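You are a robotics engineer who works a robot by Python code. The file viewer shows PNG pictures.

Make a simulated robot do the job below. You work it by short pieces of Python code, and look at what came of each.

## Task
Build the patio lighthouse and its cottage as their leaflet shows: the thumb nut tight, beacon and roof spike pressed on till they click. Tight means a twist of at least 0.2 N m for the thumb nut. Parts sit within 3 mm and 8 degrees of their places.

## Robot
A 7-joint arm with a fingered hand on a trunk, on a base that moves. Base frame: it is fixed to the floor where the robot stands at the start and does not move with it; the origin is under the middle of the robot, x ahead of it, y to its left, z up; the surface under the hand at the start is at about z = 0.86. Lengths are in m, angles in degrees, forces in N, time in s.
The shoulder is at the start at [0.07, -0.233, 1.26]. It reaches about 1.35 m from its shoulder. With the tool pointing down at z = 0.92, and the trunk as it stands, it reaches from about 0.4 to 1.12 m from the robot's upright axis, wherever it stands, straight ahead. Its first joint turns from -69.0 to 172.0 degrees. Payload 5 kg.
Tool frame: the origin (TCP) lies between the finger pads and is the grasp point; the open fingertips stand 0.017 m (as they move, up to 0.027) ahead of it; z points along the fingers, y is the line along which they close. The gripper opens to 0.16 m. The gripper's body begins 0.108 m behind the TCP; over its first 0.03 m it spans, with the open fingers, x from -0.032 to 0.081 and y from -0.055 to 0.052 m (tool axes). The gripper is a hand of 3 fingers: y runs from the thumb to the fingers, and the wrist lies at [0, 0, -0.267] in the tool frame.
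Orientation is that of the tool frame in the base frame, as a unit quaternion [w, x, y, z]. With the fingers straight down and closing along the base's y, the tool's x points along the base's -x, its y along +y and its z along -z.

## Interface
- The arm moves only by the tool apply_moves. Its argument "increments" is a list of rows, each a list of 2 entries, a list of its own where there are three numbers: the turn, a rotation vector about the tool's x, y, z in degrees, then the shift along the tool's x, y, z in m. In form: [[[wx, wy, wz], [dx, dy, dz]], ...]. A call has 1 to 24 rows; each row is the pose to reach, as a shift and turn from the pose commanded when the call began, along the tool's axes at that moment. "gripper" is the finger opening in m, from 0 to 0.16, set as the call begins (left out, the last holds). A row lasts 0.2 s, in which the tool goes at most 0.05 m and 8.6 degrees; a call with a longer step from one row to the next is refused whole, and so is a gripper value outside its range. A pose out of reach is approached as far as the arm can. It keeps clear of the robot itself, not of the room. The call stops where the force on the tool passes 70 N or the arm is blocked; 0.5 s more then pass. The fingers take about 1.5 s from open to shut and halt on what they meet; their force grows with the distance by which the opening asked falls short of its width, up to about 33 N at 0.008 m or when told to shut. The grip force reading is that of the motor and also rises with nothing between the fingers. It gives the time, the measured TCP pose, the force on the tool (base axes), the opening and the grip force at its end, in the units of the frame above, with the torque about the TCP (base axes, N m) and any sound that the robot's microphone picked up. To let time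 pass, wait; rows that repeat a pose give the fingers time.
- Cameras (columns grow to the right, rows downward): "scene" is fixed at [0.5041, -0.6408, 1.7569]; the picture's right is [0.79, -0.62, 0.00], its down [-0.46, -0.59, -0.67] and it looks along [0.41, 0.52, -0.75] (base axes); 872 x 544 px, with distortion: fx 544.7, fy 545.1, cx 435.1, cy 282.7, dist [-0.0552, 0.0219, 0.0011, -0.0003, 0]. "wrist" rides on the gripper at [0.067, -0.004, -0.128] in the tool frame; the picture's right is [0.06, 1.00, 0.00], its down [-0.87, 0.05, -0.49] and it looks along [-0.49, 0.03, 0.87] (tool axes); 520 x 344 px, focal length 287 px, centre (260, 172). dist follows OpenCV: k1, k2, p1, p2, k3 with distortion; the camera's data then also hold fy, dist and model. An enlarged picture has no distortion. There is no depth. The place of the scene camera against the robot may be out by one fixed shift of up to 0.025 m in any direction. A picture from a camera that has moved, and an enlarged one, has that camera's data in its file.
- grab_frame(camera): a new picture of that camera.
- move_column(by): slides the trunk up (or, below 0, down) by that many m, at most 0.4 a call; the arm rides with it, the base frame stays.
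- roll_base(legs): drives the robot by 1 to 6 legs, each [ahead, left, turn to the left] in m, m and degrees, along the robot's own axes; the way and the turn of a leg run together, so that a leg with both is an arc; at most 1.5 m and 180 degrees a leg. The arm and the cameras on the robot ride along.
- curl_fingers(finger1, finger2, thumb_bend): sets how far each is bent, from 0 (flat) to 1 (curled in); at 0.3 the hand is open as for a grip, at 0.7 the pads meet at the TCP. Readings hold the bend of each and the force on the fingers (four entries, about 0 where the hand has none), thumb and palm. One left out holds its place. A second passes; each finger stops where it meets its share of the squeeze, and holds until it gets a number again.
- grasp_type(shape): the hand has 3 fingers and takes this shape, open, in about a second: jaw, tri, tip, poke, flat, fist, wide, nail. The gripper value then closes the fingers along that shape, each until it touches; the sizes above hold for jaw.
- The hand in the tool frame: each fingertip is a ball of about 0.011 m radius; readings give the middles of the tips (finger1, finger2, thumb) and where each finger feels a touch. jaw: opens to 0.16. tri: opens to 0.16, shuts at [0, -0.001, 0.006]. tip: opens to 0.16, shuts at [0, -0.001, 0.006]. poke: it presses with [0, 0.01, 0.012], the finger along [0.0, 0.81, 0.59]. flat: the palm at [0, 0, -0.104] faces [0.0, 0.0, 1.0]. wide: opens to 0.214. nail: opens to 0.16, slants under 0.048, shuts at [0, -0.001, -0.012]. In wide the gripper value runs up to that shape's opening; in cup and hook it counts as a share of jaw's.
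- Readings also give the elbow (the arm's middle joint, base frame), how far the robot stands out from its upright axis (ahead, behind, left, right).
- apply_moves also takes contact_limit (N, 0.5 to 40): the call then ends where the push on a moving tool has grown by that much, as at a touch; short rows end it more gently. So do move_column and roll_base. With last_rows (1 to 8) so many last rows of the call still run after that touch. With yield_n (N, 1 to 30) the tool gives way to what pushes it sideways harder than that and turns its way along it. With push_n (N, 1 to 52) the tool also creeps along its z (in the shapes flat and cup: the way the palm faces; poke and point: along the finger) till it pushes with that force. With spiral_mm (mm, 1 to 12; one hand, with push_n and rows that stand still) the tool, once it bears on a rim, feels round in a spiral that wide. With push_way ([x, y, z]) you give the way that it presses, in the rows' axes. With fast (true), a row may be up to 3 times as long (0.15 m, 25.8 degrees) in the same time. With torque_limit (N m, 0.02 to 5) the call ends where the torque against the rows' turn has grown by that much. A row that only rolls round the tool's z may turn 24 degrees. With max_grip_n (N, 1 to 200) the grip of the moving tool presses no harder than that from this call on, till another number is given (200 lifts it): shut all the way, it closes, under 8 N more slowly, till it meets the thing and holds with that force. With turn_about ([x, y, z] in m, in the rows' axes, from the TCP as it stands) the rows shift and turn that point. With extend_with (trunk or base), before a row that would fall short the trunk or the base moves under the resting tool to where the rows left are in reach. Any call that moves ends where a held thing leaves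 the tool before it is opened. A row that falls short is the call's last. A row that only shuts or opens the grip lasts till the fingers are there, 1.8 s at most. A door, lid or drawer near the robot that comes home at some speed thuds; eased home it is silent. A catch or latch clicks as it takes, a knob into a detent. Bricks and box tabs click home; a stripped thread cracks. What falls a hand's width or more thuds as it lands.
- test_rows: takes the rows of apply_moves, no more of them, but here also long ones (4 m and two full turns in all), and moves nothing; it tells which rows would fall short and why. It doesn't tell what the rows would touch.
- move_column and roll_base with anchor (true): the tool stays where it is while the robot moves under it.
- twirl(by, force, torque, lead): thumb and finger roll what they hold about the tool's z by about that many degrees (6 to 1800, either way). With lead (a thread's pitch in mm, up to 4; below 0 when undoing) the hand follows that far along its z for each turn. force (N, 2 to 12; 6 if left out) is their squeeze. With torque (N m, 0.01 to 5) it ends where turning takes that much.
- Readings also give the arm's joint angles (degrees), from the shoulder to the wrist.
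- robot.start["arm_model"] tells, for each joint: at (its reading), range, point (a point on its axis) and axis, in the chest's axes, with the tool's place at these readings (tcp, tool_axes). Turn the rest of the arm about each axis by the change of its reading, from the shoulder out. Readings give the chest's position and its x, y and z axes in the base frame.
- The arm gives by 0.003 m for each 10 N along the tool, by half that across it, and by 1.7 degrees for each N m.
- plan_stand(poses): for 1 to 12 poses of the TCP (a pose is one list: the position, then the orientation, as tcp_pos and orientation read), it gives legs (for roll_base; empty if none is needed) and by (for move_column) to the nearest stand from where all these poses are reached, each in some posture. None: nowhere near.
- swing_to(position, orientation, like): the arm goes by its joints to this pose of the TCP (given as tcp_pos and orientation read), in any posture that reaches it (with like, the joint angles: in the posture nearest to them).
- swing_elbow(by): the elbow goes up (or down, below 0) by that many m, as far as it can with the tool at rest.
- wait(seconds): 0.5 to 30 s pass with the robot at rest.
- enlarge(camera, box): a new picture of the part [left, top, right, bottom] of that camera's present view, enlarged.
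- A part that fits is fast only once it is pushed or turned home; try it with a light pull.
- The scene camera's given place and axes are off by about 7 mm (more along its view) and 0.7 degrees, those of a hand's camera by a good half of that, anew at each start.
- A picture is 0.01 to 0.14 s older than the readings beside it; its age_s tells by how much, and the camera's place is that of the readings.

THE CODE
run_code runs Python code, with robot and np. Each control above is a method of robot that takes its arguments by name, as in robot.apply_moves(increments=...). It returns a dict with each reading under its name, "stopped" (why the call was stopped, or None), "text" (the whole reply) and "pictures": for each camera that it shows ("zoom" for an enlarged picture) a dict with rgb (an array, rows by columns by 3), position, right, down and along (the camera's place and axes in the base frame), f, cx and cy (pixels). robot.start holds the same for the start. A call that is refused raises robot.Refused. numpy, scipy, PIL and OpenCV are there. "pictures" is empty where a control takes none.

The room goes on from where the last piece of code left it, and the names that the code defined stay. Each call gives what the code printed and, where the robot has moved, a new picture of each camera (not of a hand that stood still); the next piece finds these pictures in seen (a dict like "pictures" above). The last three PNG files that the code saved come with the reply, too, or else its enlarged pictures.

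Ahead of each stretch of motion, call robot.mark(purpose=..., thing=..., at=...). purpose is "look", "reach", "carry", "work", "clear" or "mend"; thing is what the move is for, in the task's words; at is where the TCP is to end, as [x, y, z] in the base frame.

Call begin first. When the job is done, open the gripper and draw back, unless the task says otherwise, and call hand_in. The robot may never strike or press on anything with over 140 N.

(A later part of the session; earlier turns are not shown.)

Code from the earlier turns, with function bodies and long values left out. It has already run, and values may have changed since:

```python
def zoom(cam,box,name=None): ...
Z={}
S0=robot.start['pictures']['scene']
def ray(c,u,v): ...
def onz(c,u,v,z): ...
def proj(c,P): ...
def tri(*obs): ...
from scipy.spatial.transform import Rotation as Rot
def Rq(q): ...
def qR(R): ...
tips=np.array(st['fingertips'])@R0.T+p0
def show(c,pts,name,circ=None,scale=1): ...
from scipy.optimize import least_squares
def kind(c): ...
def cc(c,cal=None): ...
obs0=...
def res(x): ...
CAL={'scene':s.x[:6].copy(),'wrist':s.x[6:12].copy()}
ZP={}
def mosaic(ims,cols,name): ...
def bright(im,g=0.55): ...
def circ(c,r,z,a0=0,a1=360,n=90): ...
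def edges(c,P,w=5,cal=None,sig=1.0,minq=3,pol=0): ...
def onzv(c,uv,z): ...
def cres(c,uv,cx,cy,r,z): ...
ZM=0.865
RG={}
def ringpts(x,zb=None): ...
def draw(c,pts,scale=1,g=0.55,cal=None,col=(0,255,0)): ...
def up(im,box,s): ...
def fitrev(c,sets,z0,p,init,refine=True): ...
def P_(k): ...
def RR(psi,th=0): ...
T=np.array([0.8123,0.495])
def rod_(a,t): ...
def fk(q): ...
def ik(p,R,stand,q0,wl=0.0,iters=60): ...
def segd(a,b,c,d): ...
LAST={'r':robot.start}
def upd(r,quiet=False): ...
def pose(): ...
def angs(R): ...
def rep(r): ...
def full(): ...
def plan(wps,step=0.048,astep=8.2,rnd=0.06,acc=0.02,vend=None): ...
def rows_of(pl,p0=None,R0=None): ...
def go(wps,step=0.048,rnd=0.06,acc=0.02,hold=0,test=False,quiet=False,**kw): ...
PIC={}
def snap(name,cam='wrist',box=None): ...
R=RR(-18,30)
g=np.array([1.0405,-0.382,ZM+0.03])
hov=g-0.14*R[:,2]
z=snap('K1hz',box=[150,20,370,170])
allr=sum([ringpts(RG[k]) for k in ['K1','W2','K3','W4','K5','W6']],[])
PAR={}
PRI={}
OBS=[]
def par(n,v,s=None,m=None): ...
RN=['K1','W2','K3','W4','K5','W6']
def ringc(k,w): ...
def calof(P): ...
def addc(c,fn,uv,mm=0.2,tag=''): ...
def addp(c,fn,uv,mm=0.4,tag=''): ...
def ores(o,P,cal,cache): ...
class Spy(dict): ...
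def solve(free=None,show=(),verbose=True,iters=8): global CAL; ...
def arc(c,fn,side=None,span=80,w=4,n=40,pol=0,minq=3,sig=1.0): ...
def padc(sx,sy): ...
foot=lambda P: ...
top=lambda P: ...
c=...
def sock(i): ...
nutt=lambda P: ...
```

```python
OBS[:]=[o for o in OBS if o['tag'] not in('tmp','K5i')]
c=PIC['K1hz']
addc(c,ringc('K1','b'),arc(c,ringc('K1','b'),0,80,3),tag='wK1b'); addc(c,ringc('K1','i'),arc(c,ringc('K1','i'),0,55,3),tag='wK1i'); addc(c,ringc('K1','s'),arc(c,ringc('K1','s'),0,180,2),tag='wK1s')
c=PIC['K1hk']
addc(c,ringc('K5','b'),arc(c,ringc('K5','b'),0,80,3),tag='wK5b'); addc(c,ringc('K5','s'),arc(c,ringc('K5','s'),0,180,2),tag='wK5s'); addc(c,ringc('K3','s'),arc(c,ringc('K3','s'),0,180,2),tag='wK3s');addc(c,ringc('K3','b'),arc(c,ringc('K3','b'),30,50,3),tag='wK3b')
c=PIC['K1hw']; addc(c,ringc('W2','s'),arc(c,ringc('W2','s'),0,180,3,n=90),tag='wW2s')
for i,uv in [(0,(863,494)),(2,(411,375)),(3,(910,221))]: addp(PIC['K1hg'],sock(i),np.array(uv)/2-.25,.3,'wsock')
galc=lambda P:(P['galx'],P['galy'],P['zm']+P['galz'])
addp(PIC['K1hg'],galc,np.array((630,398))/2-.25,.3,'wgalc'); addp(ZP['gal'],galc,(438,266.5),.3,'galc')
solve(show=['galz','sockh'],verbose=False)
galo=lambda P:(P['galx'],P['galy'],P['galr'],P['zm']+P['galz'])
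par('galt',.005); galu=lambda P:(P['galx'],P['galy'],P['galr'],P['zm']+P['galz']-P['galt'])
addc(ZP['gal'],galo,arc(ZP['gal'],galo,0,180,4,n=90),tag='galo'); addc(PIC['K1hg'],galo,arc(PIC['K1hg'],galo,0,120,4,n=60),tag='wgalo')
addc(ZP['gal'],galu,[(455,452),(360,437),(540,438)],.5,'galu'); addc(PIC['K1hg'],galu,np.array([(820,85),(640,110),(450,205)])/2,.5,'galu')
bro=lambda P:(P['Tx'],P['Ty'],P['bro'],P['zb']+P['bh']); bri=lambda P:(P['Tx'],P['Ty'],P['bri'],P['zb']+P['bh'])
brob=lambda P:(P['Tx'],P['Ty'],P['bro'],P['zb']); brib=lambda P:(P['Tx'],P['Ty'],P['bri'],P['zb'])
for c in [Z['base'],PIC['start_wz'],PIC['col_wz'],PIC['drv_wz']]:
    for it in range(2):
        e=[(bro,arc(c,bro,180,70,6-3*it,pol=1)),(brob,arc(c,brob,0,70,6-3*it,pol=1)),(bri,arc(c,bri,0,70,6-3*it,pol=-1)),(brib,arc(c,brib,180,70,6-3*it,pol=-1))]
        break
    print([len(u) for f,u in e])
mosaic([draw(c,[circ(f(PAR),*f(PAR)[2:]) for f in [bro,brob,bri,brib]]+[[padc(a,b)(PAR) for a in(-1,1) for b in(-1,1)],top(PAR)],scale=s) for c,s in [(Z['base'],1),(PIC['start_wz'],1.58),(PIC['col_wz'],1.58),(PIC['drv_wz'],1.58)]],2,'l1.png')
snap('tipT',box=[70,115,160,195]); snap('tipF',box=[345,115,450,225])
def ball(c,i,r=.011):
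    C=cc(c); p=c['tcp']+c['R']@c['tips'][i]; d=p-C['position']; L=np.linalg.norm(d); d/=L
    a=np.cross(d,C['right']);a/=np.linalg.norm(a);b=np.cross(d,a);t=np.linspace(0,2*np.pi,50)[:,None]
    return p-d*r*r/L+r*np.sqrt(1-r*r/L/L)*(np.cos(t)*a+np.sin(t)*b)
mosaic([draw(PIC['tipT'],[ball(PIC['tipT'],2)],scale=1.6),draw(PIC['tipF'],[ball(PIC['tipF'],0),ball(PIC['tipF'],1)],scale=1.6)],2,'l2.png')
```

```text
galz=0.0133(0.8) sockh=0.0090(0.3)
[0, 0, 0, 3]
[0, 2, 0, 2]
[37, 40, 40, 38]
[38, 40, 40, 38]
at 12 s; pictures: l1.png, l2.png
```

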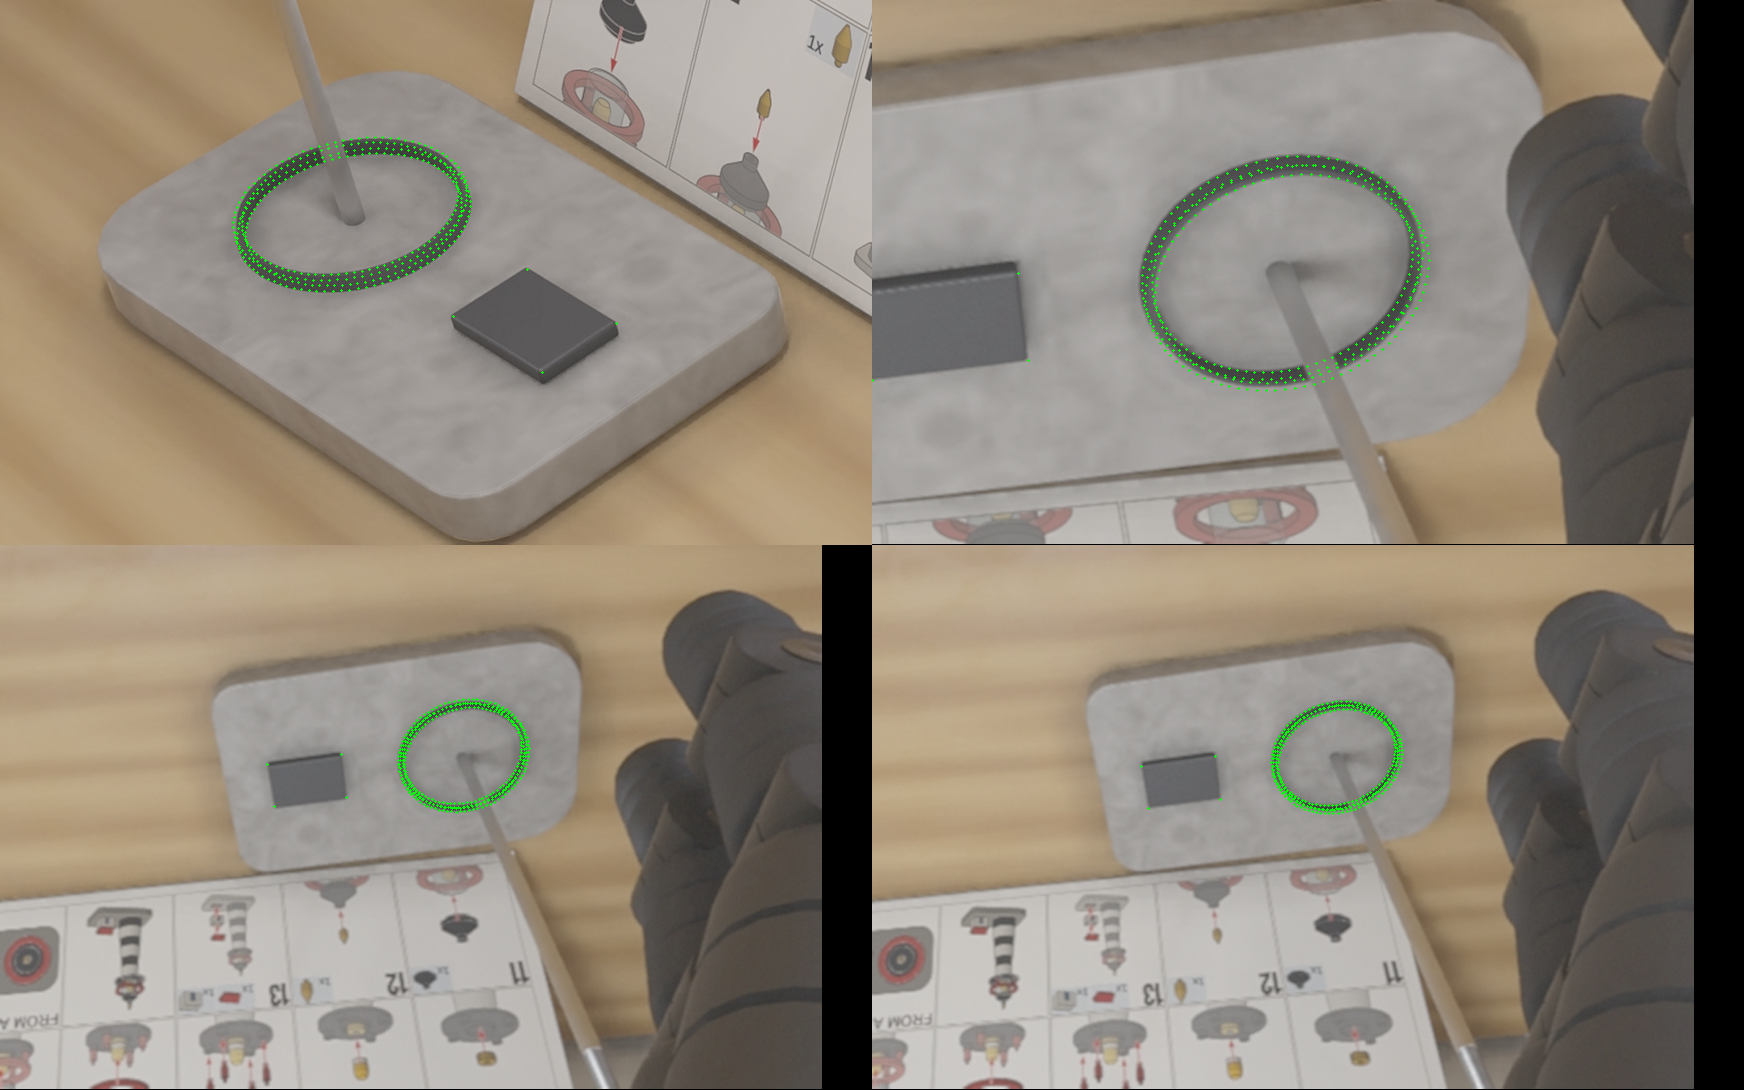

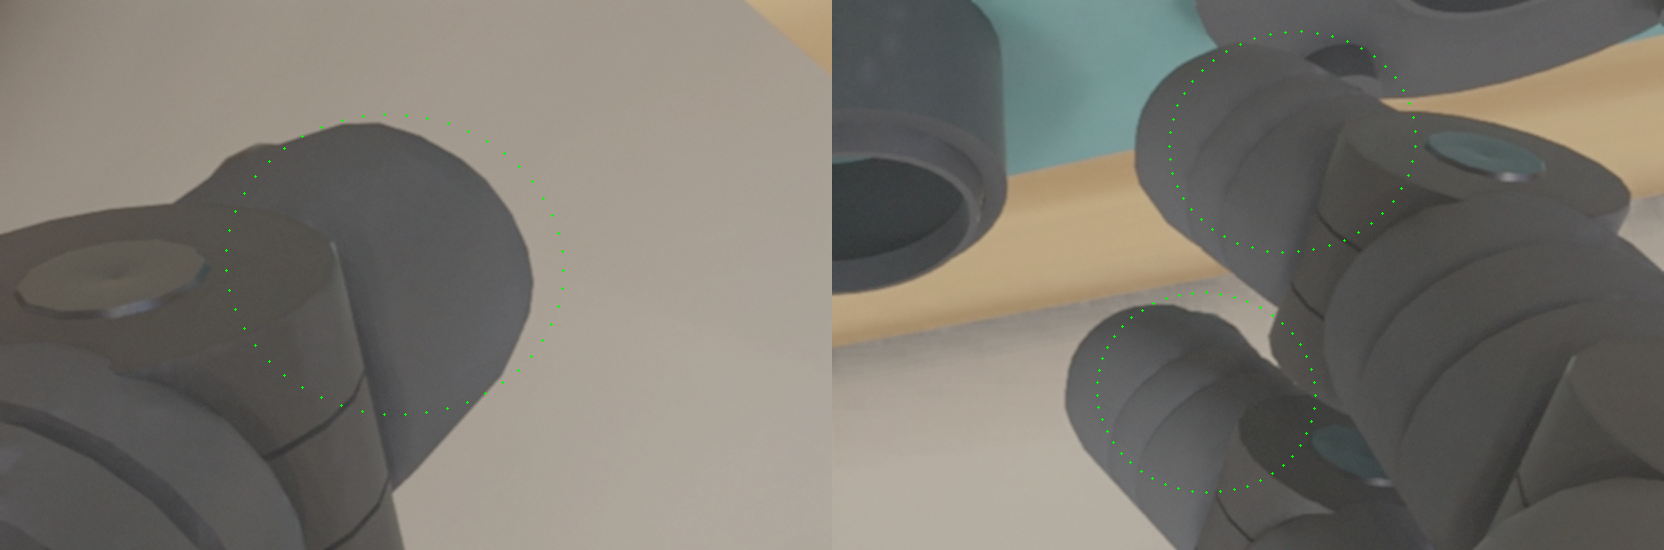

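```python
_ores=ores
def ores(o,P,cal,cache):
    if o['k']!='s': return _ores(o,P,cal,cache)
    c=o['c']; C=cache.get(id(c))
    if C is None: C=cache[id(c)]=cc(c,cal)
    x,y,z,r=o['fn'](P); uv=o['uv']
    d=C['along']+((uv[:,0]-C['cx'])/C['f'])[:,None]*C['right']+((uv[:,1]-C['cy'])/C['f'])[:,None]*C['down']; d/=np.linalg.norm(d,axis=1)[:,None]
    return (np.linalg.norm(np.cross(d,np.array([x,y,z])-C['position']),axis=1)-r)*1e3/o['mmpx']
par('tr',.011,.0005)
def addball(c,i,uv,mm=0.4):
    p=c['tcp']+c['R']@c['tips'][i]; d=(p-c['position'])@c['along']; uv=np.array(uv,float)
    OBS.append(dict(c=c,k='s',fn=lambda P:(*p,P['tr']),uv=uv,sg=c['f']*mm*1e-3/d*np.sqrt(max(1,len(uv)/3)),tag='ball%d'%i,mmpx=1e3*d/c['f']))
addball(PIC['tipT'],2,np.array([(345,124),(380,124),(440,145),(490,185),(522,235),(533,285),(524,332)])/1.6)
addball(PIC['tipF'],0,np.array([(420,43),(385,49),(340,75),(312,110),(303,155),(312,192)])/1.6)
addball(PIC['tipF'],1,np.array([(330,304),(295,309),(260,333),(239,365),(233,400),(241,432)])/1.6)
for c in [Z['base'],PIC['start_wz'],PIC['col_wz'],PIC['drv_wz']]:
    w=5 if c['f']>1000 else 2.5
    e=[(bro,arc(c,bro,180,70,w,pol=-1)),(brob,arc(c,brob,0,70,w,pol=-1)),(bri,arc(c,bri,0,70,w,pol=1)),(brib,arc(c,brib,180,70,w,pol=1))]
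    print([len(u) for f,u in e])
    for f,u in e: addc(c,f,u,0.3 if c['f']>1000 else 0.6,'bring')
solve()
```

```text
[38, 40, 40, 36]
[13, 40, 40, 36]
[38, 40, 40, 38]
[38, 40, 40, 38]
resid mm: rod:0.50 rod:0.64 p1:0.51 p1:0.50 p2:0.33 p2:0.30 thumb:1.17 galu:0.49 bring:0.35 bring:0.38 bring:0.35 bring:0.44 bring:0.78 bring:0.63 bring:1.22 bring:0.96 bring:0.40 bring:0.31
s0=0.0084(1.6) w0=0.0040(0.3) s1=0.0049(1.6) w1=-0.0032(0.4) s2=0.0136(2.0) w2=0.0003(0.9) s3=0.0195(1.4) w3=-0.0001(1.0) s4=0.0089(1.3) w4=-0.0004(1.3) s5=0.0026(0.6) w5=-0.0034(1.1) K1x=1.0345(0.9) K1y=-0.3758(0.4) W2x=0.9780(0.7) W2y=-0.2575(0.3) K3x=1.1411(1.1) K3y=-0.3382(0.3) W4x=0.8798(0.6) W4y=-0.2849(0.4) K5x=1.1626(1.2) K5y=-0.4257(0.5) W6x=1.0889(0.9) W6y=-0.0984(0.6) zm=0.8685(1.0) H=0.0378(0.2) lip=0.0059(0.2) ra=0.0469(0.1) rb=0.0030(0.0) rc=0.0091(0.1) Tx=0.8094(0.9) Ty=0.4928(0.7) zb=0.8827(1.4) bro=0.0405(0.2) bri=0.0380(0.2) bh=0.0058(0.4) rodz=1.1415(1.4) galx=1.1025(1.1) galy=-0.2029(0.5) galz=0.0134(0.6) galr=0.0569(0.2) gala=59.4117(154.4) sockR=0.0470(0.2) sockh=0.0090(0.2) nutx=1.0964(1.1) nuty=-0.4560(0.6) nuth=0.0108(0.5) nutr=0.0136(0.2) padx=0.8328(1.0) pady=0.3944(0.7) pada=13.0216(862.7) padl=0.0479(0.9) padw=0.0333(0.9) padh=0.0058(0.8) galt=0.0058(0.4) tr=0.0111(0.3)
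at 12 s; pictures: none, as the robot has not moved
```

```python
def ringgrasp(k,psi,th,h=0.024):
    R=RR(psi,th); return np.array([PAR[k+'x'],PAR[k+'y'],PAR['zm']+h])-0.006*R[:,2]-0.0007*R[:,1],R
def still(n=1,**kw): return upd(robot.apply_moves(increments=[[[0,0,0],[0,0,0]]]*n,**kw))
g,R=ringgrasp('K1',-22,30)
robot.mark(purpose='reach',thing='largest black tower ring',at=list(g))
go([(g+[-.008,.003,0.06],R),(g,R,0.025)],step=0.035,gripper=0.112)
print(g)
c=snap('K1g0'); mosaic([draw(c,[circ(f(PAR),*f(PAR)[2:]) for f in [ringc('K1',w) for w in 'bsi']],scale=2)],1,'l1.png')
```

```text
t 13.7 stop: None p [1.0336, -0.3702, 0.9173] yaw/tilt/roll [-22.58  30.8    4.97] F [-1.9, 9.4, 42.9] M [-3.13, 1.32, -0.44] gap 0.1108 gf 0.0
   | touch: [-, -, [0.0052, -0.0793, 0.0107]]
   | joints allow a turn about the tool's z of: [120.0, -230.0]
[ 1.0315 -0.3753  0.8977]
at 14 s; pictures: scene, wrist, l1.png
```

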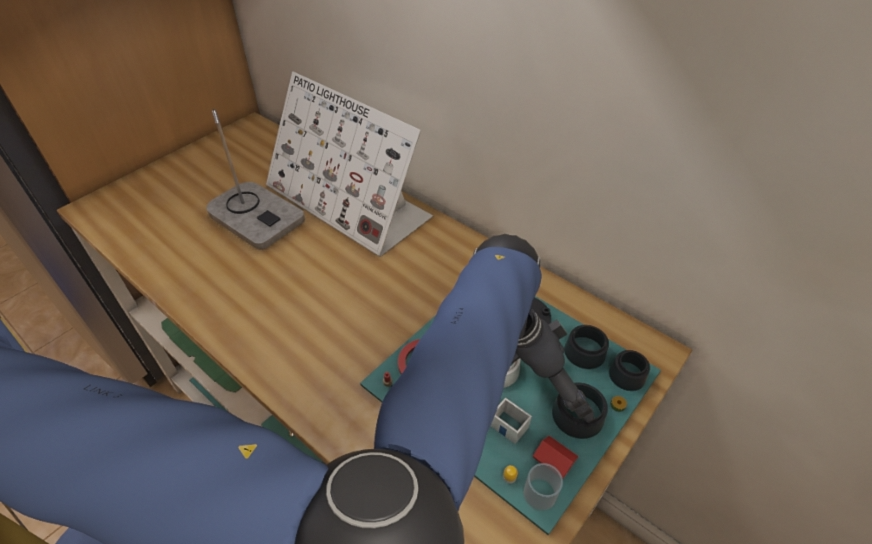

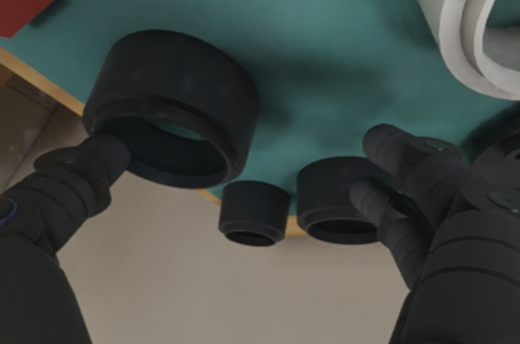

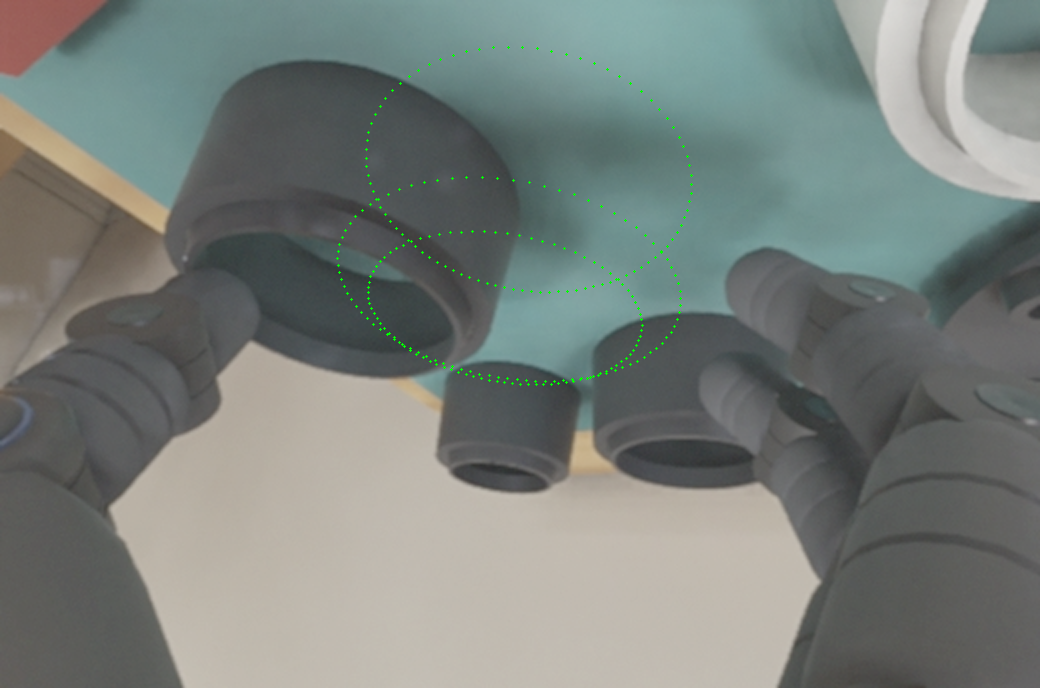

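```python
full()
Rc=RR(-22,30)
robot.mark(purpose='mend',thing='largest black tower ring',at=list(g+[0,0,0.045]))
rows=[[[0,0,0],list(Rc.T@np.array([0,0,dz]))] for dz in (0.012,0.026,0.038,0.045)]
upd(robot.apply_moves(increments=rows)); full()
```

```text
clock: 13.7
tcp_pos: [1.0336, -0.3702, 0.9173]
orientation: [0.252, 0.177, 0.947, -0.094]
wrist_force: [-1.9, 9.4, 42.9]
wrist_torque: [-3.13, 1.32, -0.44]
finger_gap: 0.1108
grasp_force: 0.0
shape: jaw
bend: [0.42, 0.42, 0.42]
finger forces: [0.0, 0.1, 0.0, 0.0, 49.0, 0.0]
fingertips: [[0.015, 0.0665, 0.0056], [-0.0142, 0.0667, 0.0058], [0.0007, -0.0741, 0.0034]]
touch: [-, -, [0.0052, -0.0793, 0.0107]]
joint angles: [104.5, 72.1, -121.5, 99.9, -59.6, -27.7, 56.1]
elbow: [0.5546, -0.5205, 1.3699]
joints allow a turn about the tool's z of: [120.0, -230.0]
trunk travel left (down, up): [-0.729, 0.211]
robot x, y, heading: [0.143, 0.1705, 10.9]
stands out: [0.838, 0.28, 0.28, 0.848]
chest position: [0.1429, 0.1663, 1.3382]
chest axes: [[0.9816, 0.1907, -0.0003], [-0.1907, 0.9816, 0.0015], [0.0006, -0.0014, 1.0]]
t 15.3 stop: None p [1.0327, -0.3745, 0.9421] yaw/tilt/roll [-21.96  29.99  -0.03] F [-0.2, 0.3, 0.1] M [0.0, -0.03, 0.0] gap 0.1065 gf 0.0
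   | joints allow a turn about the tool's z of: [120.0, -230.0]
clock: 15.3
tcp_pos: [1.0327, -0.3745, 0.9421]
orientation: [0.254, 0.184, 0.948, -0.049]
wrist_force: [-0.2, 0.3, 0.1]
wrist_torque: [0.0, -0.03, 0.0]
finger_gap: 0.1065
grasp_force: 0.0
shape: jaw
bend: [0.42, 0.42, 0.44]
finger forces: [0.0, 0.0, 0.1, 0.0, 0.0, 0.0]
fingertips: [[0.015, 0.0665, 0.0056], [-0.0142, 0.0667, 0.0058], [0.0, -0.0662, 0.0047]]
joint angles: [106.1, 75.9, -118.6, 101.4, -59.5, -24.2, 54.2]
elbow: [0.5224, -0.5391, 1.3671]
joints allow a turn about the tool's z of: [120.0, -230.0]
trunk travel left (down, up): [-0.729, 0.211]
robot x, y, heading: [0.143, 0.1704, 10.9]
stands out: [0.836, 0.28, 0.28, 0.863]
chest position: [0.1476, 0.161, 1.3382]
chest axes: [[0.9817, 0.1902, -0.003], [-0.1902, 0.9817, 0.0061], [0.0041, -0.0055, 1.0]]
at 15 s; pictures: scene, wrist
```

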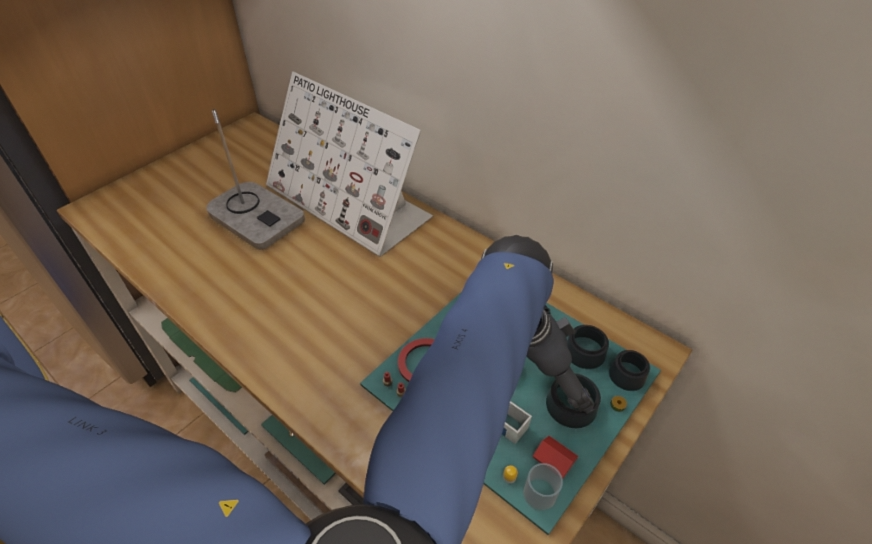

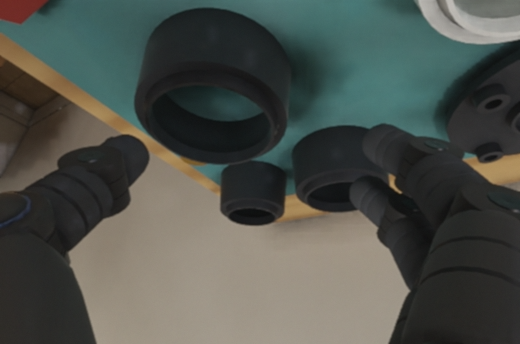

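```python
keep=LAST['r']
LAST['r']=dict(keep,tcp_pos=[0.9725,-0.3606,1.0214],orientation=[0.256,0.151,0.954,-0.041])
pl=plan([(g+[-.008,.003,0.06],R),(g,R,0.025)],step=0.035)
for (p,Rr),row in zip(pl,rows_of(pl)): print(p,angs(Rr),np.round(row[0],2),np.round(row[1],4))
LAST['r']=keep
c=snap('K1m',box=[110,0,350,190]); s=snap('K1ms','scene',[518,366,630,436])
OBS_K1=[o for o in OBS]
def fitring(c,k,p0,zb=None,sets='bsi',w=(8,4,3)):
    i=RN.index(k); x=np.array(p0,float); zb=PAR['zm'] if zb is None else zb
    P=PAR; dims={'b':(P['ra']-i*P['rb'],0,0,80),'s':(P['ra']-(i+1)*P['rb'],P['H'],180,70),'i':(P['ra']-(i+1)*P['rb']-P['rc'],P['H']+P['lip'],0,55)}
    for ww in w:
        E=[(dims[t],arc(c,lambda P,t=t:(x[0],x[1],dims[t][0],zb+dims[t][1]),dims[t][2],dims[t][3],ww)) for t in sets]
        C=cc(c); s=least_squares(lambda x:np.concatenate([cres(C,e,x[0],x[1],d[0],zb+d[1]) for d,e in E]),x,x_scale=.001,loss='soft_l1',f_scale=.5); x=s.x
    return x,np.median(abs(s.fun))
p=onz(cc(seen['wrist']),213,128,PAR['zm']+0.044); print(p)
x,e=fitring(c,'K1',p[:2]); print(x,e)
xr=[*x,.047,.044,.038,.035,.044]
mosaic([draw(s,ringpts(xr,PAR['zm'])),draw(c,ringpts(xr,PAR['zm']),scale=1.58)],2,'l1.png')
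```

```text
[ 0.9775 -0.3617  1.0152] [-18.39  30.05   0.05] [0.19 0.01 0.34] [-0.0013  0.0005  0.008 ]
[ 0.9925 -0.3652  0.9965] [-19.57  30.03   0.03] [0.76 0.02 1.36] [-0.0052  0.0018  0.0318]
[ 1.011  -0.3695  0.9715] [-21.1   30.01   0.01] [1.52 0.04 2.71] [-0.0091  0.0035  0.0629]
[ 1.0219 -0.3722  0.9483] [-22.  30.   0.] [1.95 0.05 3.49] [-0.0072  0.0043  0.0886]
[ 1.0275 -0.3738  0.9267] [-22.  30.   0.] [1.95 0.05 3.49] [-0.0014  0.0045  0.1102]
[ 1.0304 -0.3749  0.9057] [-22.  30.   0.] [1.95 0.05 3.49] [0.0064 0.0044 0.13  ]
[ 1.0315 -0.3753  0.8977] [-22.  30.   0.] [1.95 0.05 3.49] [0.0094 0.0044 0.1374]
[ 1.0258 -0.3991  0.9125]
[ 1.0289 -0.4018] 0.5970734750222111
at 15 s; pictures: l1.png
```

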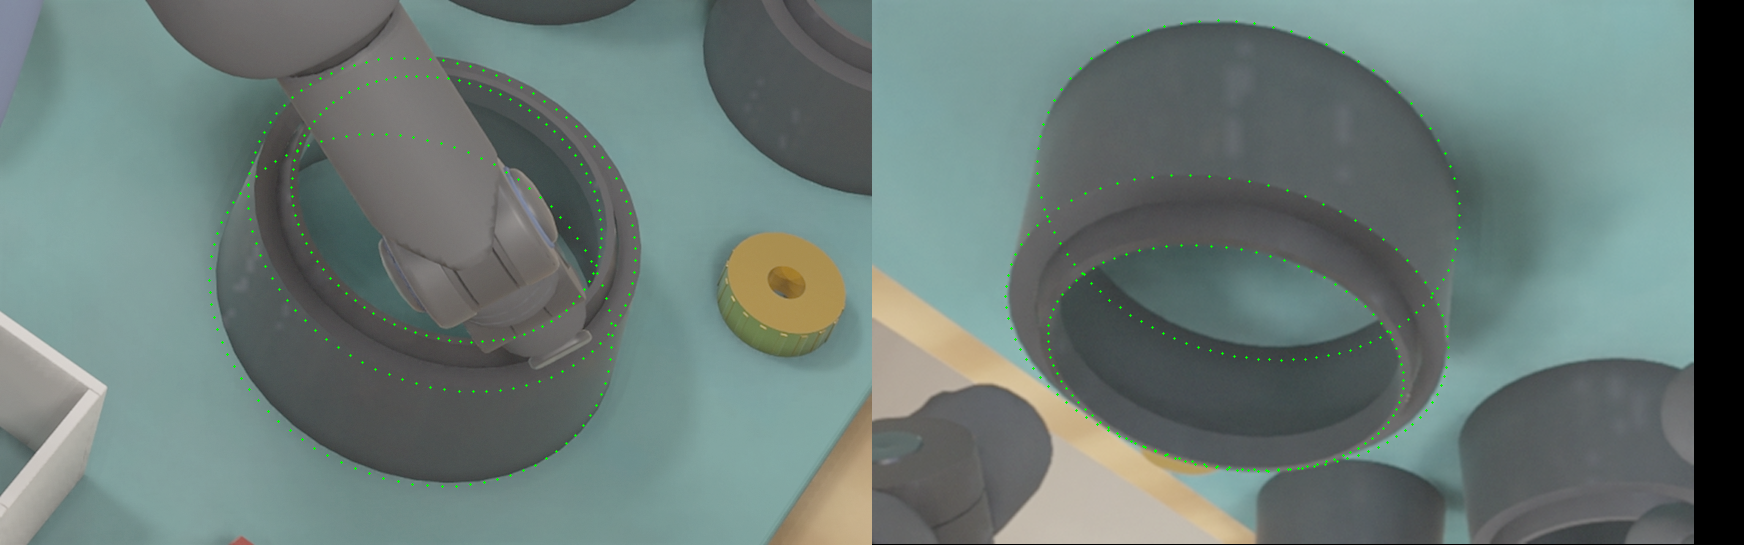

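```python
R=RR(-22,30); g=np.array([1.0295,-0.4016,PAR['zm']+0.024])-0.006*R[:,2]-0.0007*R[:,1]
robot.mark(purpose='mend',thing='largest black tower ring',at=list(g))
go([(np.r_[g[:2],0.942],R),(g,R)],step=0.008,rnd=0.008,contact_limit=5)
c=snap('K1g0'); xr=[1.0295,-0.4016,.047,.044,.038,.035,.044]
x,e=fitring(c,'K1',xr[:2],w=(4,3)); print(x,e)
mosaic([draw(c,ringpts(xr,PAR['zm']),scale=2)],1,'l1.png')
```

```text
t 18.4 stop: None p [1.0259, -0.4024, 0.8981] yaw/tilt/roll [-22.07  29.88  -0.04] F [-0.6, 0.7, -0.7] M [0.0, 0.02, 0.0] gap 0.1087 gf 0.1
   | joints allow a turn about the tool's z of: [120.0, -220.0]
[ 1.0294 -0.4012] 0.30573337906190323
at 18 s; pictures: scene, wrist, l1.png
```

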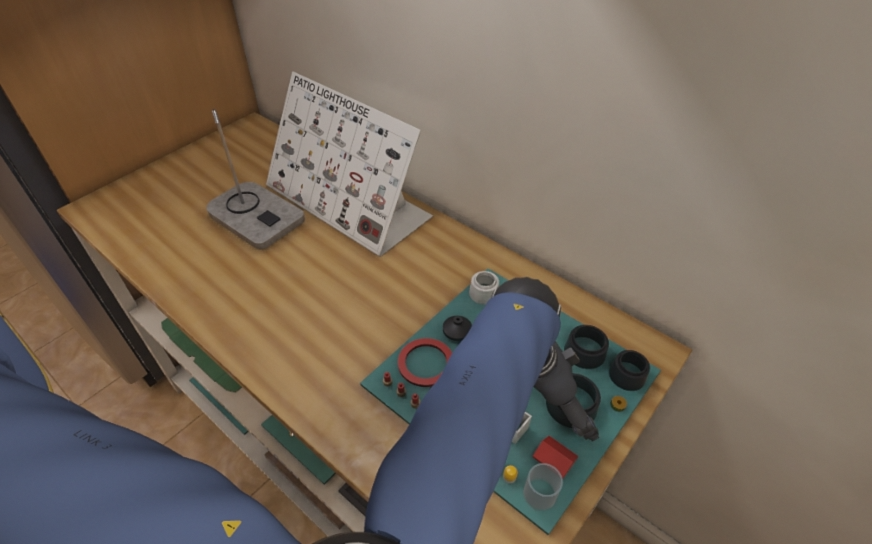

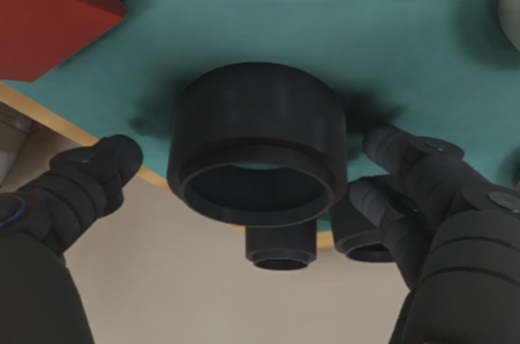

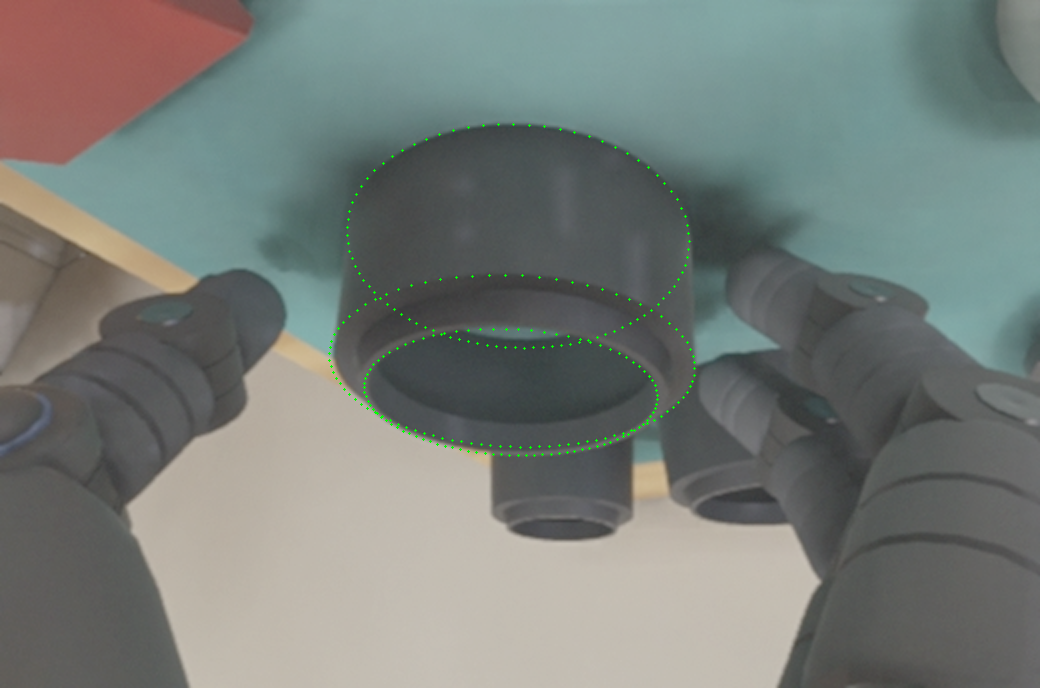

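```python
def camin(C,po,Ro):
    d=dict(C); d['position']=Ro.T@(C['position']-po)
    for k in ('right','down','along'): d[k]=Ro.T@C[k]
    return d
def opose(x): return np.array(x[:3]),Rot.from_rotvec([x[3],x[4],0]).as_matrix()
def ocirc(x,r,z,a0=0,a1=360,n=90):
    po,Ro=opose(x); return circ((0,0),r,z,a0,a1,n)@Ro.T+po
def fitobj(cs,model,x0,w=(6,3,2.5),sig=(5e-3,5e-3,5e-3,.05,.05),prior=None,mm=0.15):
    """model: per camera list of (r,z,side,span[,pol]); x=(bottom centre, tilt about x, tilt about y)"""
    x=np.array(x0,float); pr=x.copy() if prior is None else np.array(prior,float)
    for ww in w:
        E=[]
        for c,md in zip(cs,model):
            C=cc(c); ac=np.degrees(np.arctan2(C['position'][1]-x[1],C['position'][0]-x[0])); dist=(x[:3]-C['position'])@C['along']
            for m in md:
                r,z,side,span=m[:4]
                e=edges(c,ocirc(x,r,z,ac+side-span,ac+side+span,40),ww,pol=m[4] if len(m)>4 else 0)
                if len(e): E.append((C,e,r,z,C['f']*mm*1e-3/dist))
        def f(x):
            po,Ro=opose(x); return np.concatenate([cres(camin(C,po,Ro),e,0,0,r,z)/sg for C,e,r,z,sg in E]+[3*(x-pr)/np.array(sig)])
        npr=5
        s=least_squares(f,x,x_scale=[1e-3]*3+[.02]*2,loss=lambda z:np.concatenate([np.stack([np.log1p(z[:-npr]),1/(1+z[:-npr]),-1/(1+z[:-npr])**2]),np.stack([z[-npr:],np.ones(npr),np.zeros(npr)])],1)); x=s.x
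    return x,round(float(np.median(abs(s.fun[:-5]))*mm),3)
def ringdims(k):
    i=RN.index(k); P=PAR; return P['ra']-i*P['rb'],P['ra']-(i+1)*P['rb'],P['ra']-(i+1)*P['rb']-P['rc'],P['H'],P['H']+P['lip']
def ringmodel(k):
    rb,rs,ri,H,HL=ringdims(k); return [(rb,0,0,75),(rs,H,0,60),(ri,HL,0,50),(rs,H,180,45)]
def ringdraw(k,x):
    rb,rs,ri,H,HL=ringdims(k); return [ocirc(x,rb,0),ocirc(x,rs,H),ocirc(x,ri,HL)]
def inhand(x):
    p,R=pose(); po,Ro=opose(x); return R.T@(po-p),R.T@Ro[:,2]
robot.mark(purpose='reach',thing='largest black tower ring',at=list(pose()[0]))
still(1,gripper=0.0,max_grip_n=15); full()
c=snap('K1g1',box=[130,45,390,240])
x,e=fitobj([c],[ringmodel('K1')],[1.0294,-0.4012,PAR['zm'],0,0]); print(x,e,inhand(x))
mosaic([draw(c,ringdraw('K1',x),scale=2)],1,'l1.png')
```

```text
t 20.3 stop: None p [1.0259, -0.4023, 0.8986] yaw/tilt/roll [-22.04  29.86  -0.15] F [0.3, -0.4, 0.5] M [-0.01, -0.03, -0.03] gap 0.0813 gf 15.0
   | mean force: [0.21, -0.18, 0.09]
   | touch: [[0.0131, 0.0415, 0.008], [-0.0144, 0.0417, 0.0063], [-0.0008, -0.0457, 0.0062]]
   | joints allow a turn about the tool's z of: [120.0, -220.0]
clock: 20.3
tcp_pos: [1.0259, -0.4023, 0.8986]
orientation: [0.253, 0.185, 0.948, -0.048]
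wrist_force: [0.3, -0.4, 0.5]
mean force: [0.21, -0.18, 0.09]
wrist_torque: [-0.01, -0.03, -0.03]
finger_gap: 0.0813
grasp_force: 15.0
shape: jaw
bend: [0.51, 0.51, 0.49]
finger forces: [6.3, 6.6, 0.0, 0.0, 13.3, 0.0]
fingertips: [[0.0155, 0.0492, 0.0057], [-0.0153, 0.0491, 0.0059], [0.0004, -0.0551, 0.0046]]
touch: [[0.0131, 0.0415, 0.008], [-0.0144, 0.0417, 0.0063], [-0.0008, -0.0457, 0.0062]]
joint angles: [101.7, 77.4, -118.7, 99.5, -53.8, -24.6, 50.2]
elbow: [0.5093, -0.5482, 1.3494]
joints allow a turn about the tool's z of: [120.0, -220.0]
trunk travel left (down, up): [-0.729, 0.211]
robot x, y, heading: [0.143, 0.1704, 10.9]
stands out: [0.818, 0.28, 0.28, 0.866]
chest position: [0.1478, 0.1608, 1.3383]
chest axes: [[0.9817, 0.1902, -0.0031], [-0.1901, 0.9817, 0.0063], [0.0043, -0.0056, 1.0]]
[ 1.0271 -0.4057  0.87   -0.0111 -0.0175] 0.117 (array([ 0.0122, -0.0028,  0.026 ]), array([-0.48  ,  0.0063, -0.8772]))
at 20 s; pictures: scene, wrist, l1.png
```

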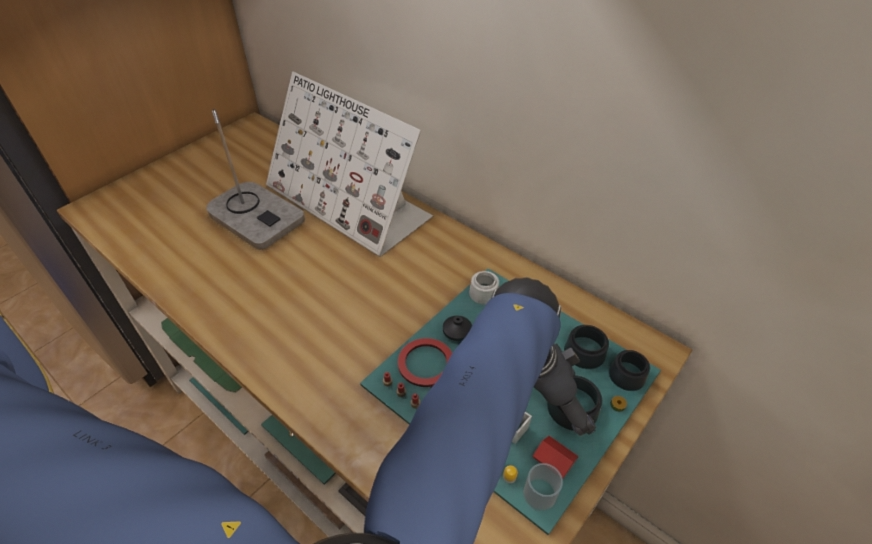

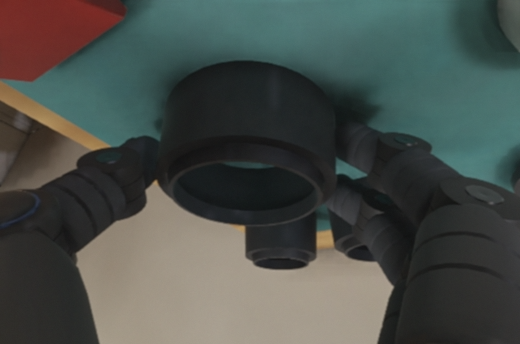

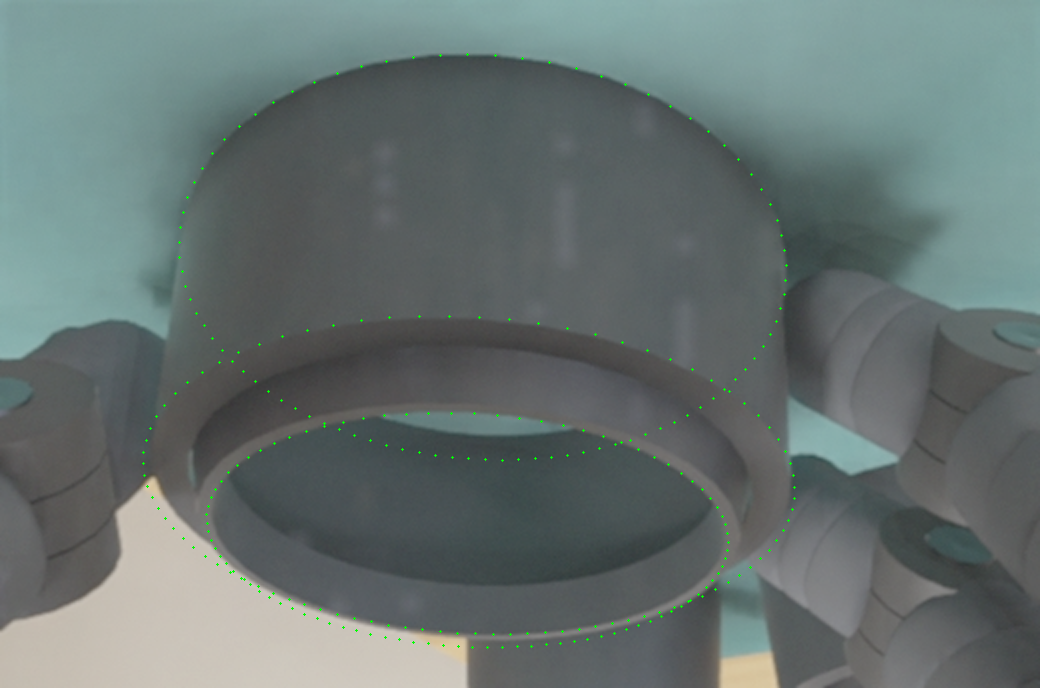

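```python
def ringmodel(k):
    rb,rs,ri,H,HL=ringdims(k); return [(rb,0,0,75),(rs,H,0,60),(ri,HL,0,50),(ri+.0025,HL,180,35)]
def ringdraw(k,x):
    rb,rs,ri,H,HL=ringdims(k); return [ocirc(x,rb,0),ocirc(x,rs,H),ocirc(x,ri,HL),ocirc(x,ri+.0025,HL)]
x,e=fitobj([c],[ringmodel('K1')],x); print(x,e,inhand(x))
IH=inhand(x)
def TT(): return np.array([PAR['Tx'],PAR['Ty']])
def tcpfor(pb,R,ih=None): 
    ih=IH if ih is None else ih
    return np.array(pb)-R@ih[0]
RT=RR(20,30); p=pose()[0]
top_=tcpfor([*TT(),PAR['rodz']+0.025],RT)
robot.mark(purpose='carry',thing='largest black tower ring',at=list(tcpfor([*TT(),PAR['zb']],RT)))
wps=[(p+[0,0,0.075],pose()[1]),(top_+[0.04,-0.2,0.0],None),(top_,RT)]
go(wps,step=0.0495,acc=0.028,rnd=0.1,test=True)
go(wps,step=0.0495,acc=0.028,rnd=0.1); full()
```

```text
[ 1.0278 -0.4059  0.8676  0.0021  0.0092] 0.067 (array([ 0.0127, -0.0027,  0.0285]), array([-0.5059,  0.0041, -0.8626]))
23 every row is in reach
fingertips at the last pose, as now bent (base frame): [[0.779, 0.54, 1.177], [0.803, 0.549, 1.192], [0.826, 0.446, 1.186]]
t 25.9 stop: None p [0.8059, 0.4988, 1.19] yaw/tilt/roll [19.97 30.09  0.24] F [-0.3, -0.1, -1.2] M [-0.03, 0.02, 0.01] gap 0.0811 gf 15.1
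   | touch: [[0.0143, 0.0409, 0.0077], [-0.0147, 0.0412, 0.0057], [-0.0006, -0.0466, 0.0068]]
   | joints allow a turn about the tool's z of: [70.0, -280.0]
clock: 25.9
tcp_pos: [0.8059, 0.4988, 1.19]
orientation: [0.256, -0.168, 0.951, 0.043]
wrist_force: [-0.3, -0.1, -1.2]
wrist_torque: [-0.03, 0.02, 0.01]
finger_gap: 0.0811
grasp_force: 15.1
shape: jaw
bend: [0.51, 0.51, 0.49]
finger forces: [6.8, 7.3, 0.1, 0.1, 14.0, 0.0]
fingertips: [[0.0155, 0.0492, 0.0057], [-0.0153, 0.0491, 0.0059], [0.0004, -0.0551, 0.0046]]
touch: [[0.0143, 0.0409, 0.0077], [-0.0147, 0.0412, 0.0057], [-0.0006, -0.0466, 0.0068]]
joint angles: [126.0, 2.9, -107.6, 110.2, -67.7, -1.5, 98.3]
elbow: [0.7079, 0.0497, 1.6604]
joints allow a turn about the tool's z of: [70.0, -280.0]
trunk travel left (down, up): [-0.729, 0.211]
robot x, y, heading: [0.143, 0.1704, 10.9]
stands out: [0.744, 0.28, 0.281, 0.316]
chest position: [0.1482, 0.1696, 1.3381]
chest axes: [[0.9817, 0.1903, -0.0044], [-0.1903, 0.9817, 0.0011], [0.0045, -0.0003, 1.0]]
at 26 s; pictures: scene, wrist
```

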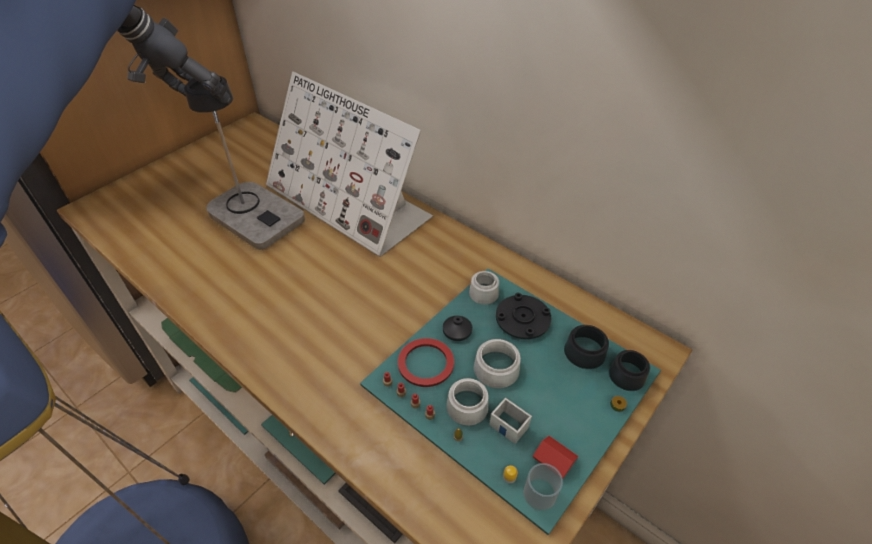

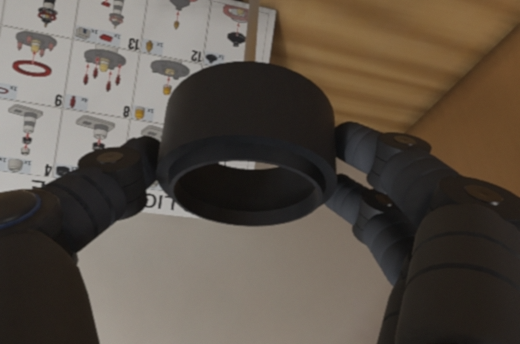

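```python
def szoom(name,P,half=56):
    u,v=proj(cc(S0),np.array(P)); hv=half*0.625; u=np.clip(u,half,872-half); v=np.clip(v,hv,544-hv)
    return snap(name,'scene',[u-half,v-hv,u+half,v+hv])
def xnow(ih=None):
    ih=IH if ih is None else ih
    p,R=pose(); a=R@ih[1]; return np.r_[p+R@ih[0],-a[1],a[0]]
def rodpts(z0=None,z1=None,r=.004,c=None):
    z=np.linspace(PAR['zb'] if z0 is None else z0,PAR['rodz'] if z1 is None else z1,60); A=np.c_[np.tile(TT(),(60,1)),z]
    d=cc(c)['position'][:2]-TT(); d/=np.linalg.norm(d); n=np.array([-d[1],d[0],0])
    return [A+r*n,A-r*n]
c=snap('K1t',box=[130,0,390,240]); x0=xnow(); s=szoom('K1ts',x0[:3]+[0,0,.01])
x,e=fitobj([c],[ringmodel('K1')],x0); print(x0,x,e,inhand(x))
mosaic([draw(s,ringdraw('K1',x)+rodpts(c=s)),draw(c,ringdraw('K1',x)+rodpts(c=c),scale=1.58)],2,'l1.png')
```

```text
[ 0.81    0.4973  1.159  -0.0096  0.002 ] [ 0.8126  0.4963  1.1607 -0.007  -0.0098] 0.068 (array([ 0.01  , -0.0045,  0.0281]), array([-0.4954,  0.0057, -0.8686]))
at 26 s; pictures: l1.png
```

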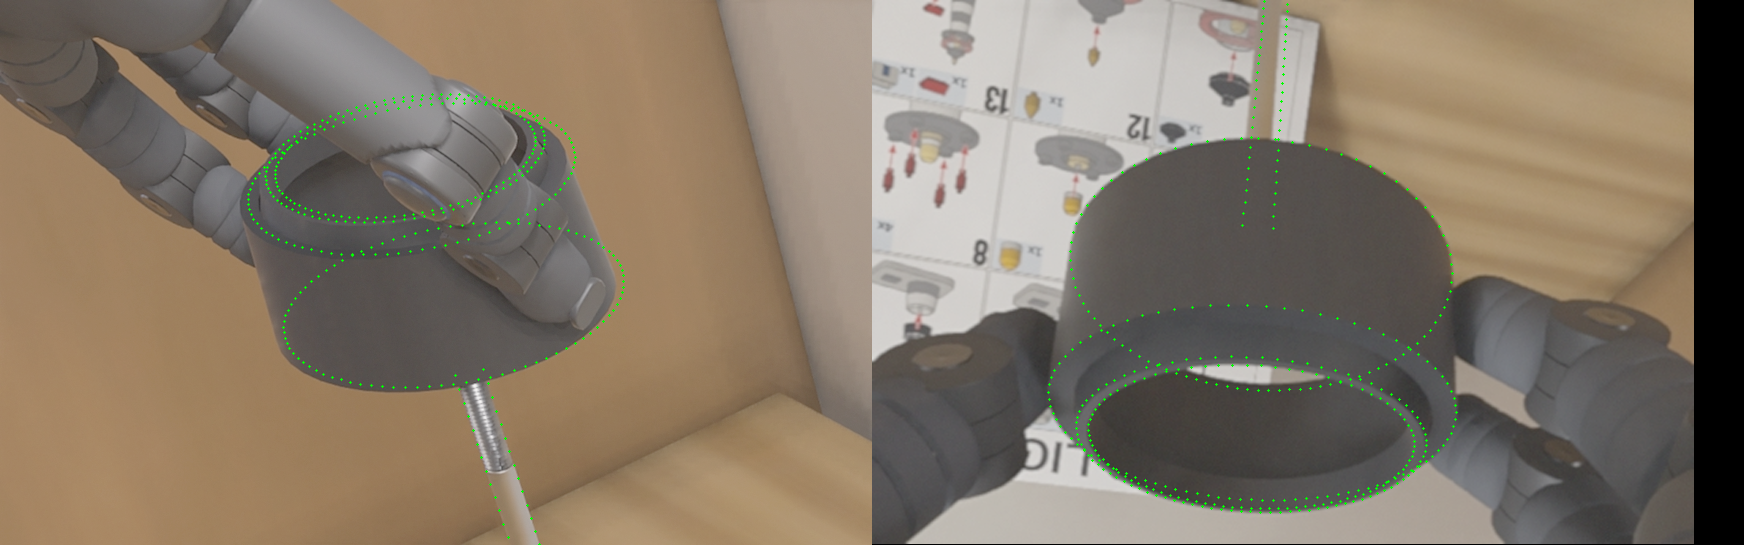

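```python
def ringmodel_s(k):
    rb,rs,ri,H,HL=ringdims(k); return [(rb,0,-20,62),(rs,H,-70,40),(ri,HL,-60,45),(rs,H,100,15)]
x,e=fitobj([c,s],[ringmodel('K1'),ringmodel_s('K1')],x,w=(9,4,2.5)); print(x,e,inhand(x)); IH=inhand(x)
PIC['K1t']['x']=x
tgt=tcpfor([*TT(),PAR['zb']+0.016],RT)
go([(tgt,RT)],step=0.025,acc=0.012)
c=snap('K1l',box=[130,0,390,240]); x0=xnow(); s=szoom('K1ls',x0[:3]+[0,0,.01])
x,e=fitobj([c,s],[ringmodel('K1'),ringmodel_s('K1')],x0,w=(9,4,2.5)); print(x0,x,e,inhand(x),TT())
bs=[circ(f(PAR),*f(PAR)[2:]) for f in [bro,brob]]
mosaic([draw(s,ringdraw('K1',x)+rodpts(c=s)+bs),draw(c,ringdraw('K1',x)+rodpts(c=c)+bs,scale=1.58)],2,'l1.png')
```

```text
[ 0.8126  0.4963  1.1607 -0.0064 -0.0096] 0.076 (array([ 0.01  , -0.0045,  0.0281]), array([-0.4954,  0.0051, -0.8686]))
t 29.0 stop: None p [0.8022, 0.4928, 0.9271] yaw/tilt/roll [19.86 30.1   0.21] F [0.9, 0.1, -0.9] M [0.0, -0.01, -0.04] gap 0.0811 gf 15.1
   | touch: [[0.0139, 0.0407, 0.007], [-0.014, 0.0413, 0.0057], [-0.0013, -0.0456, 0.0059]]
   | joints allow a turn about the tool's z of: [80.0, -170.0]
[ 0.8089  0.4903  0.8978 -0.006  -0.0095] [ 0.8098  0.4926  0.8961 -0.0085 -0.0633] 0.301 (array([ 0.0094, -0.0026,  0.0304]), array([-0.4515,  0.0258, -0.8919])) [0.8094 0.4928]
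at 29 s; pictures: scene, wrist, l1.png
```

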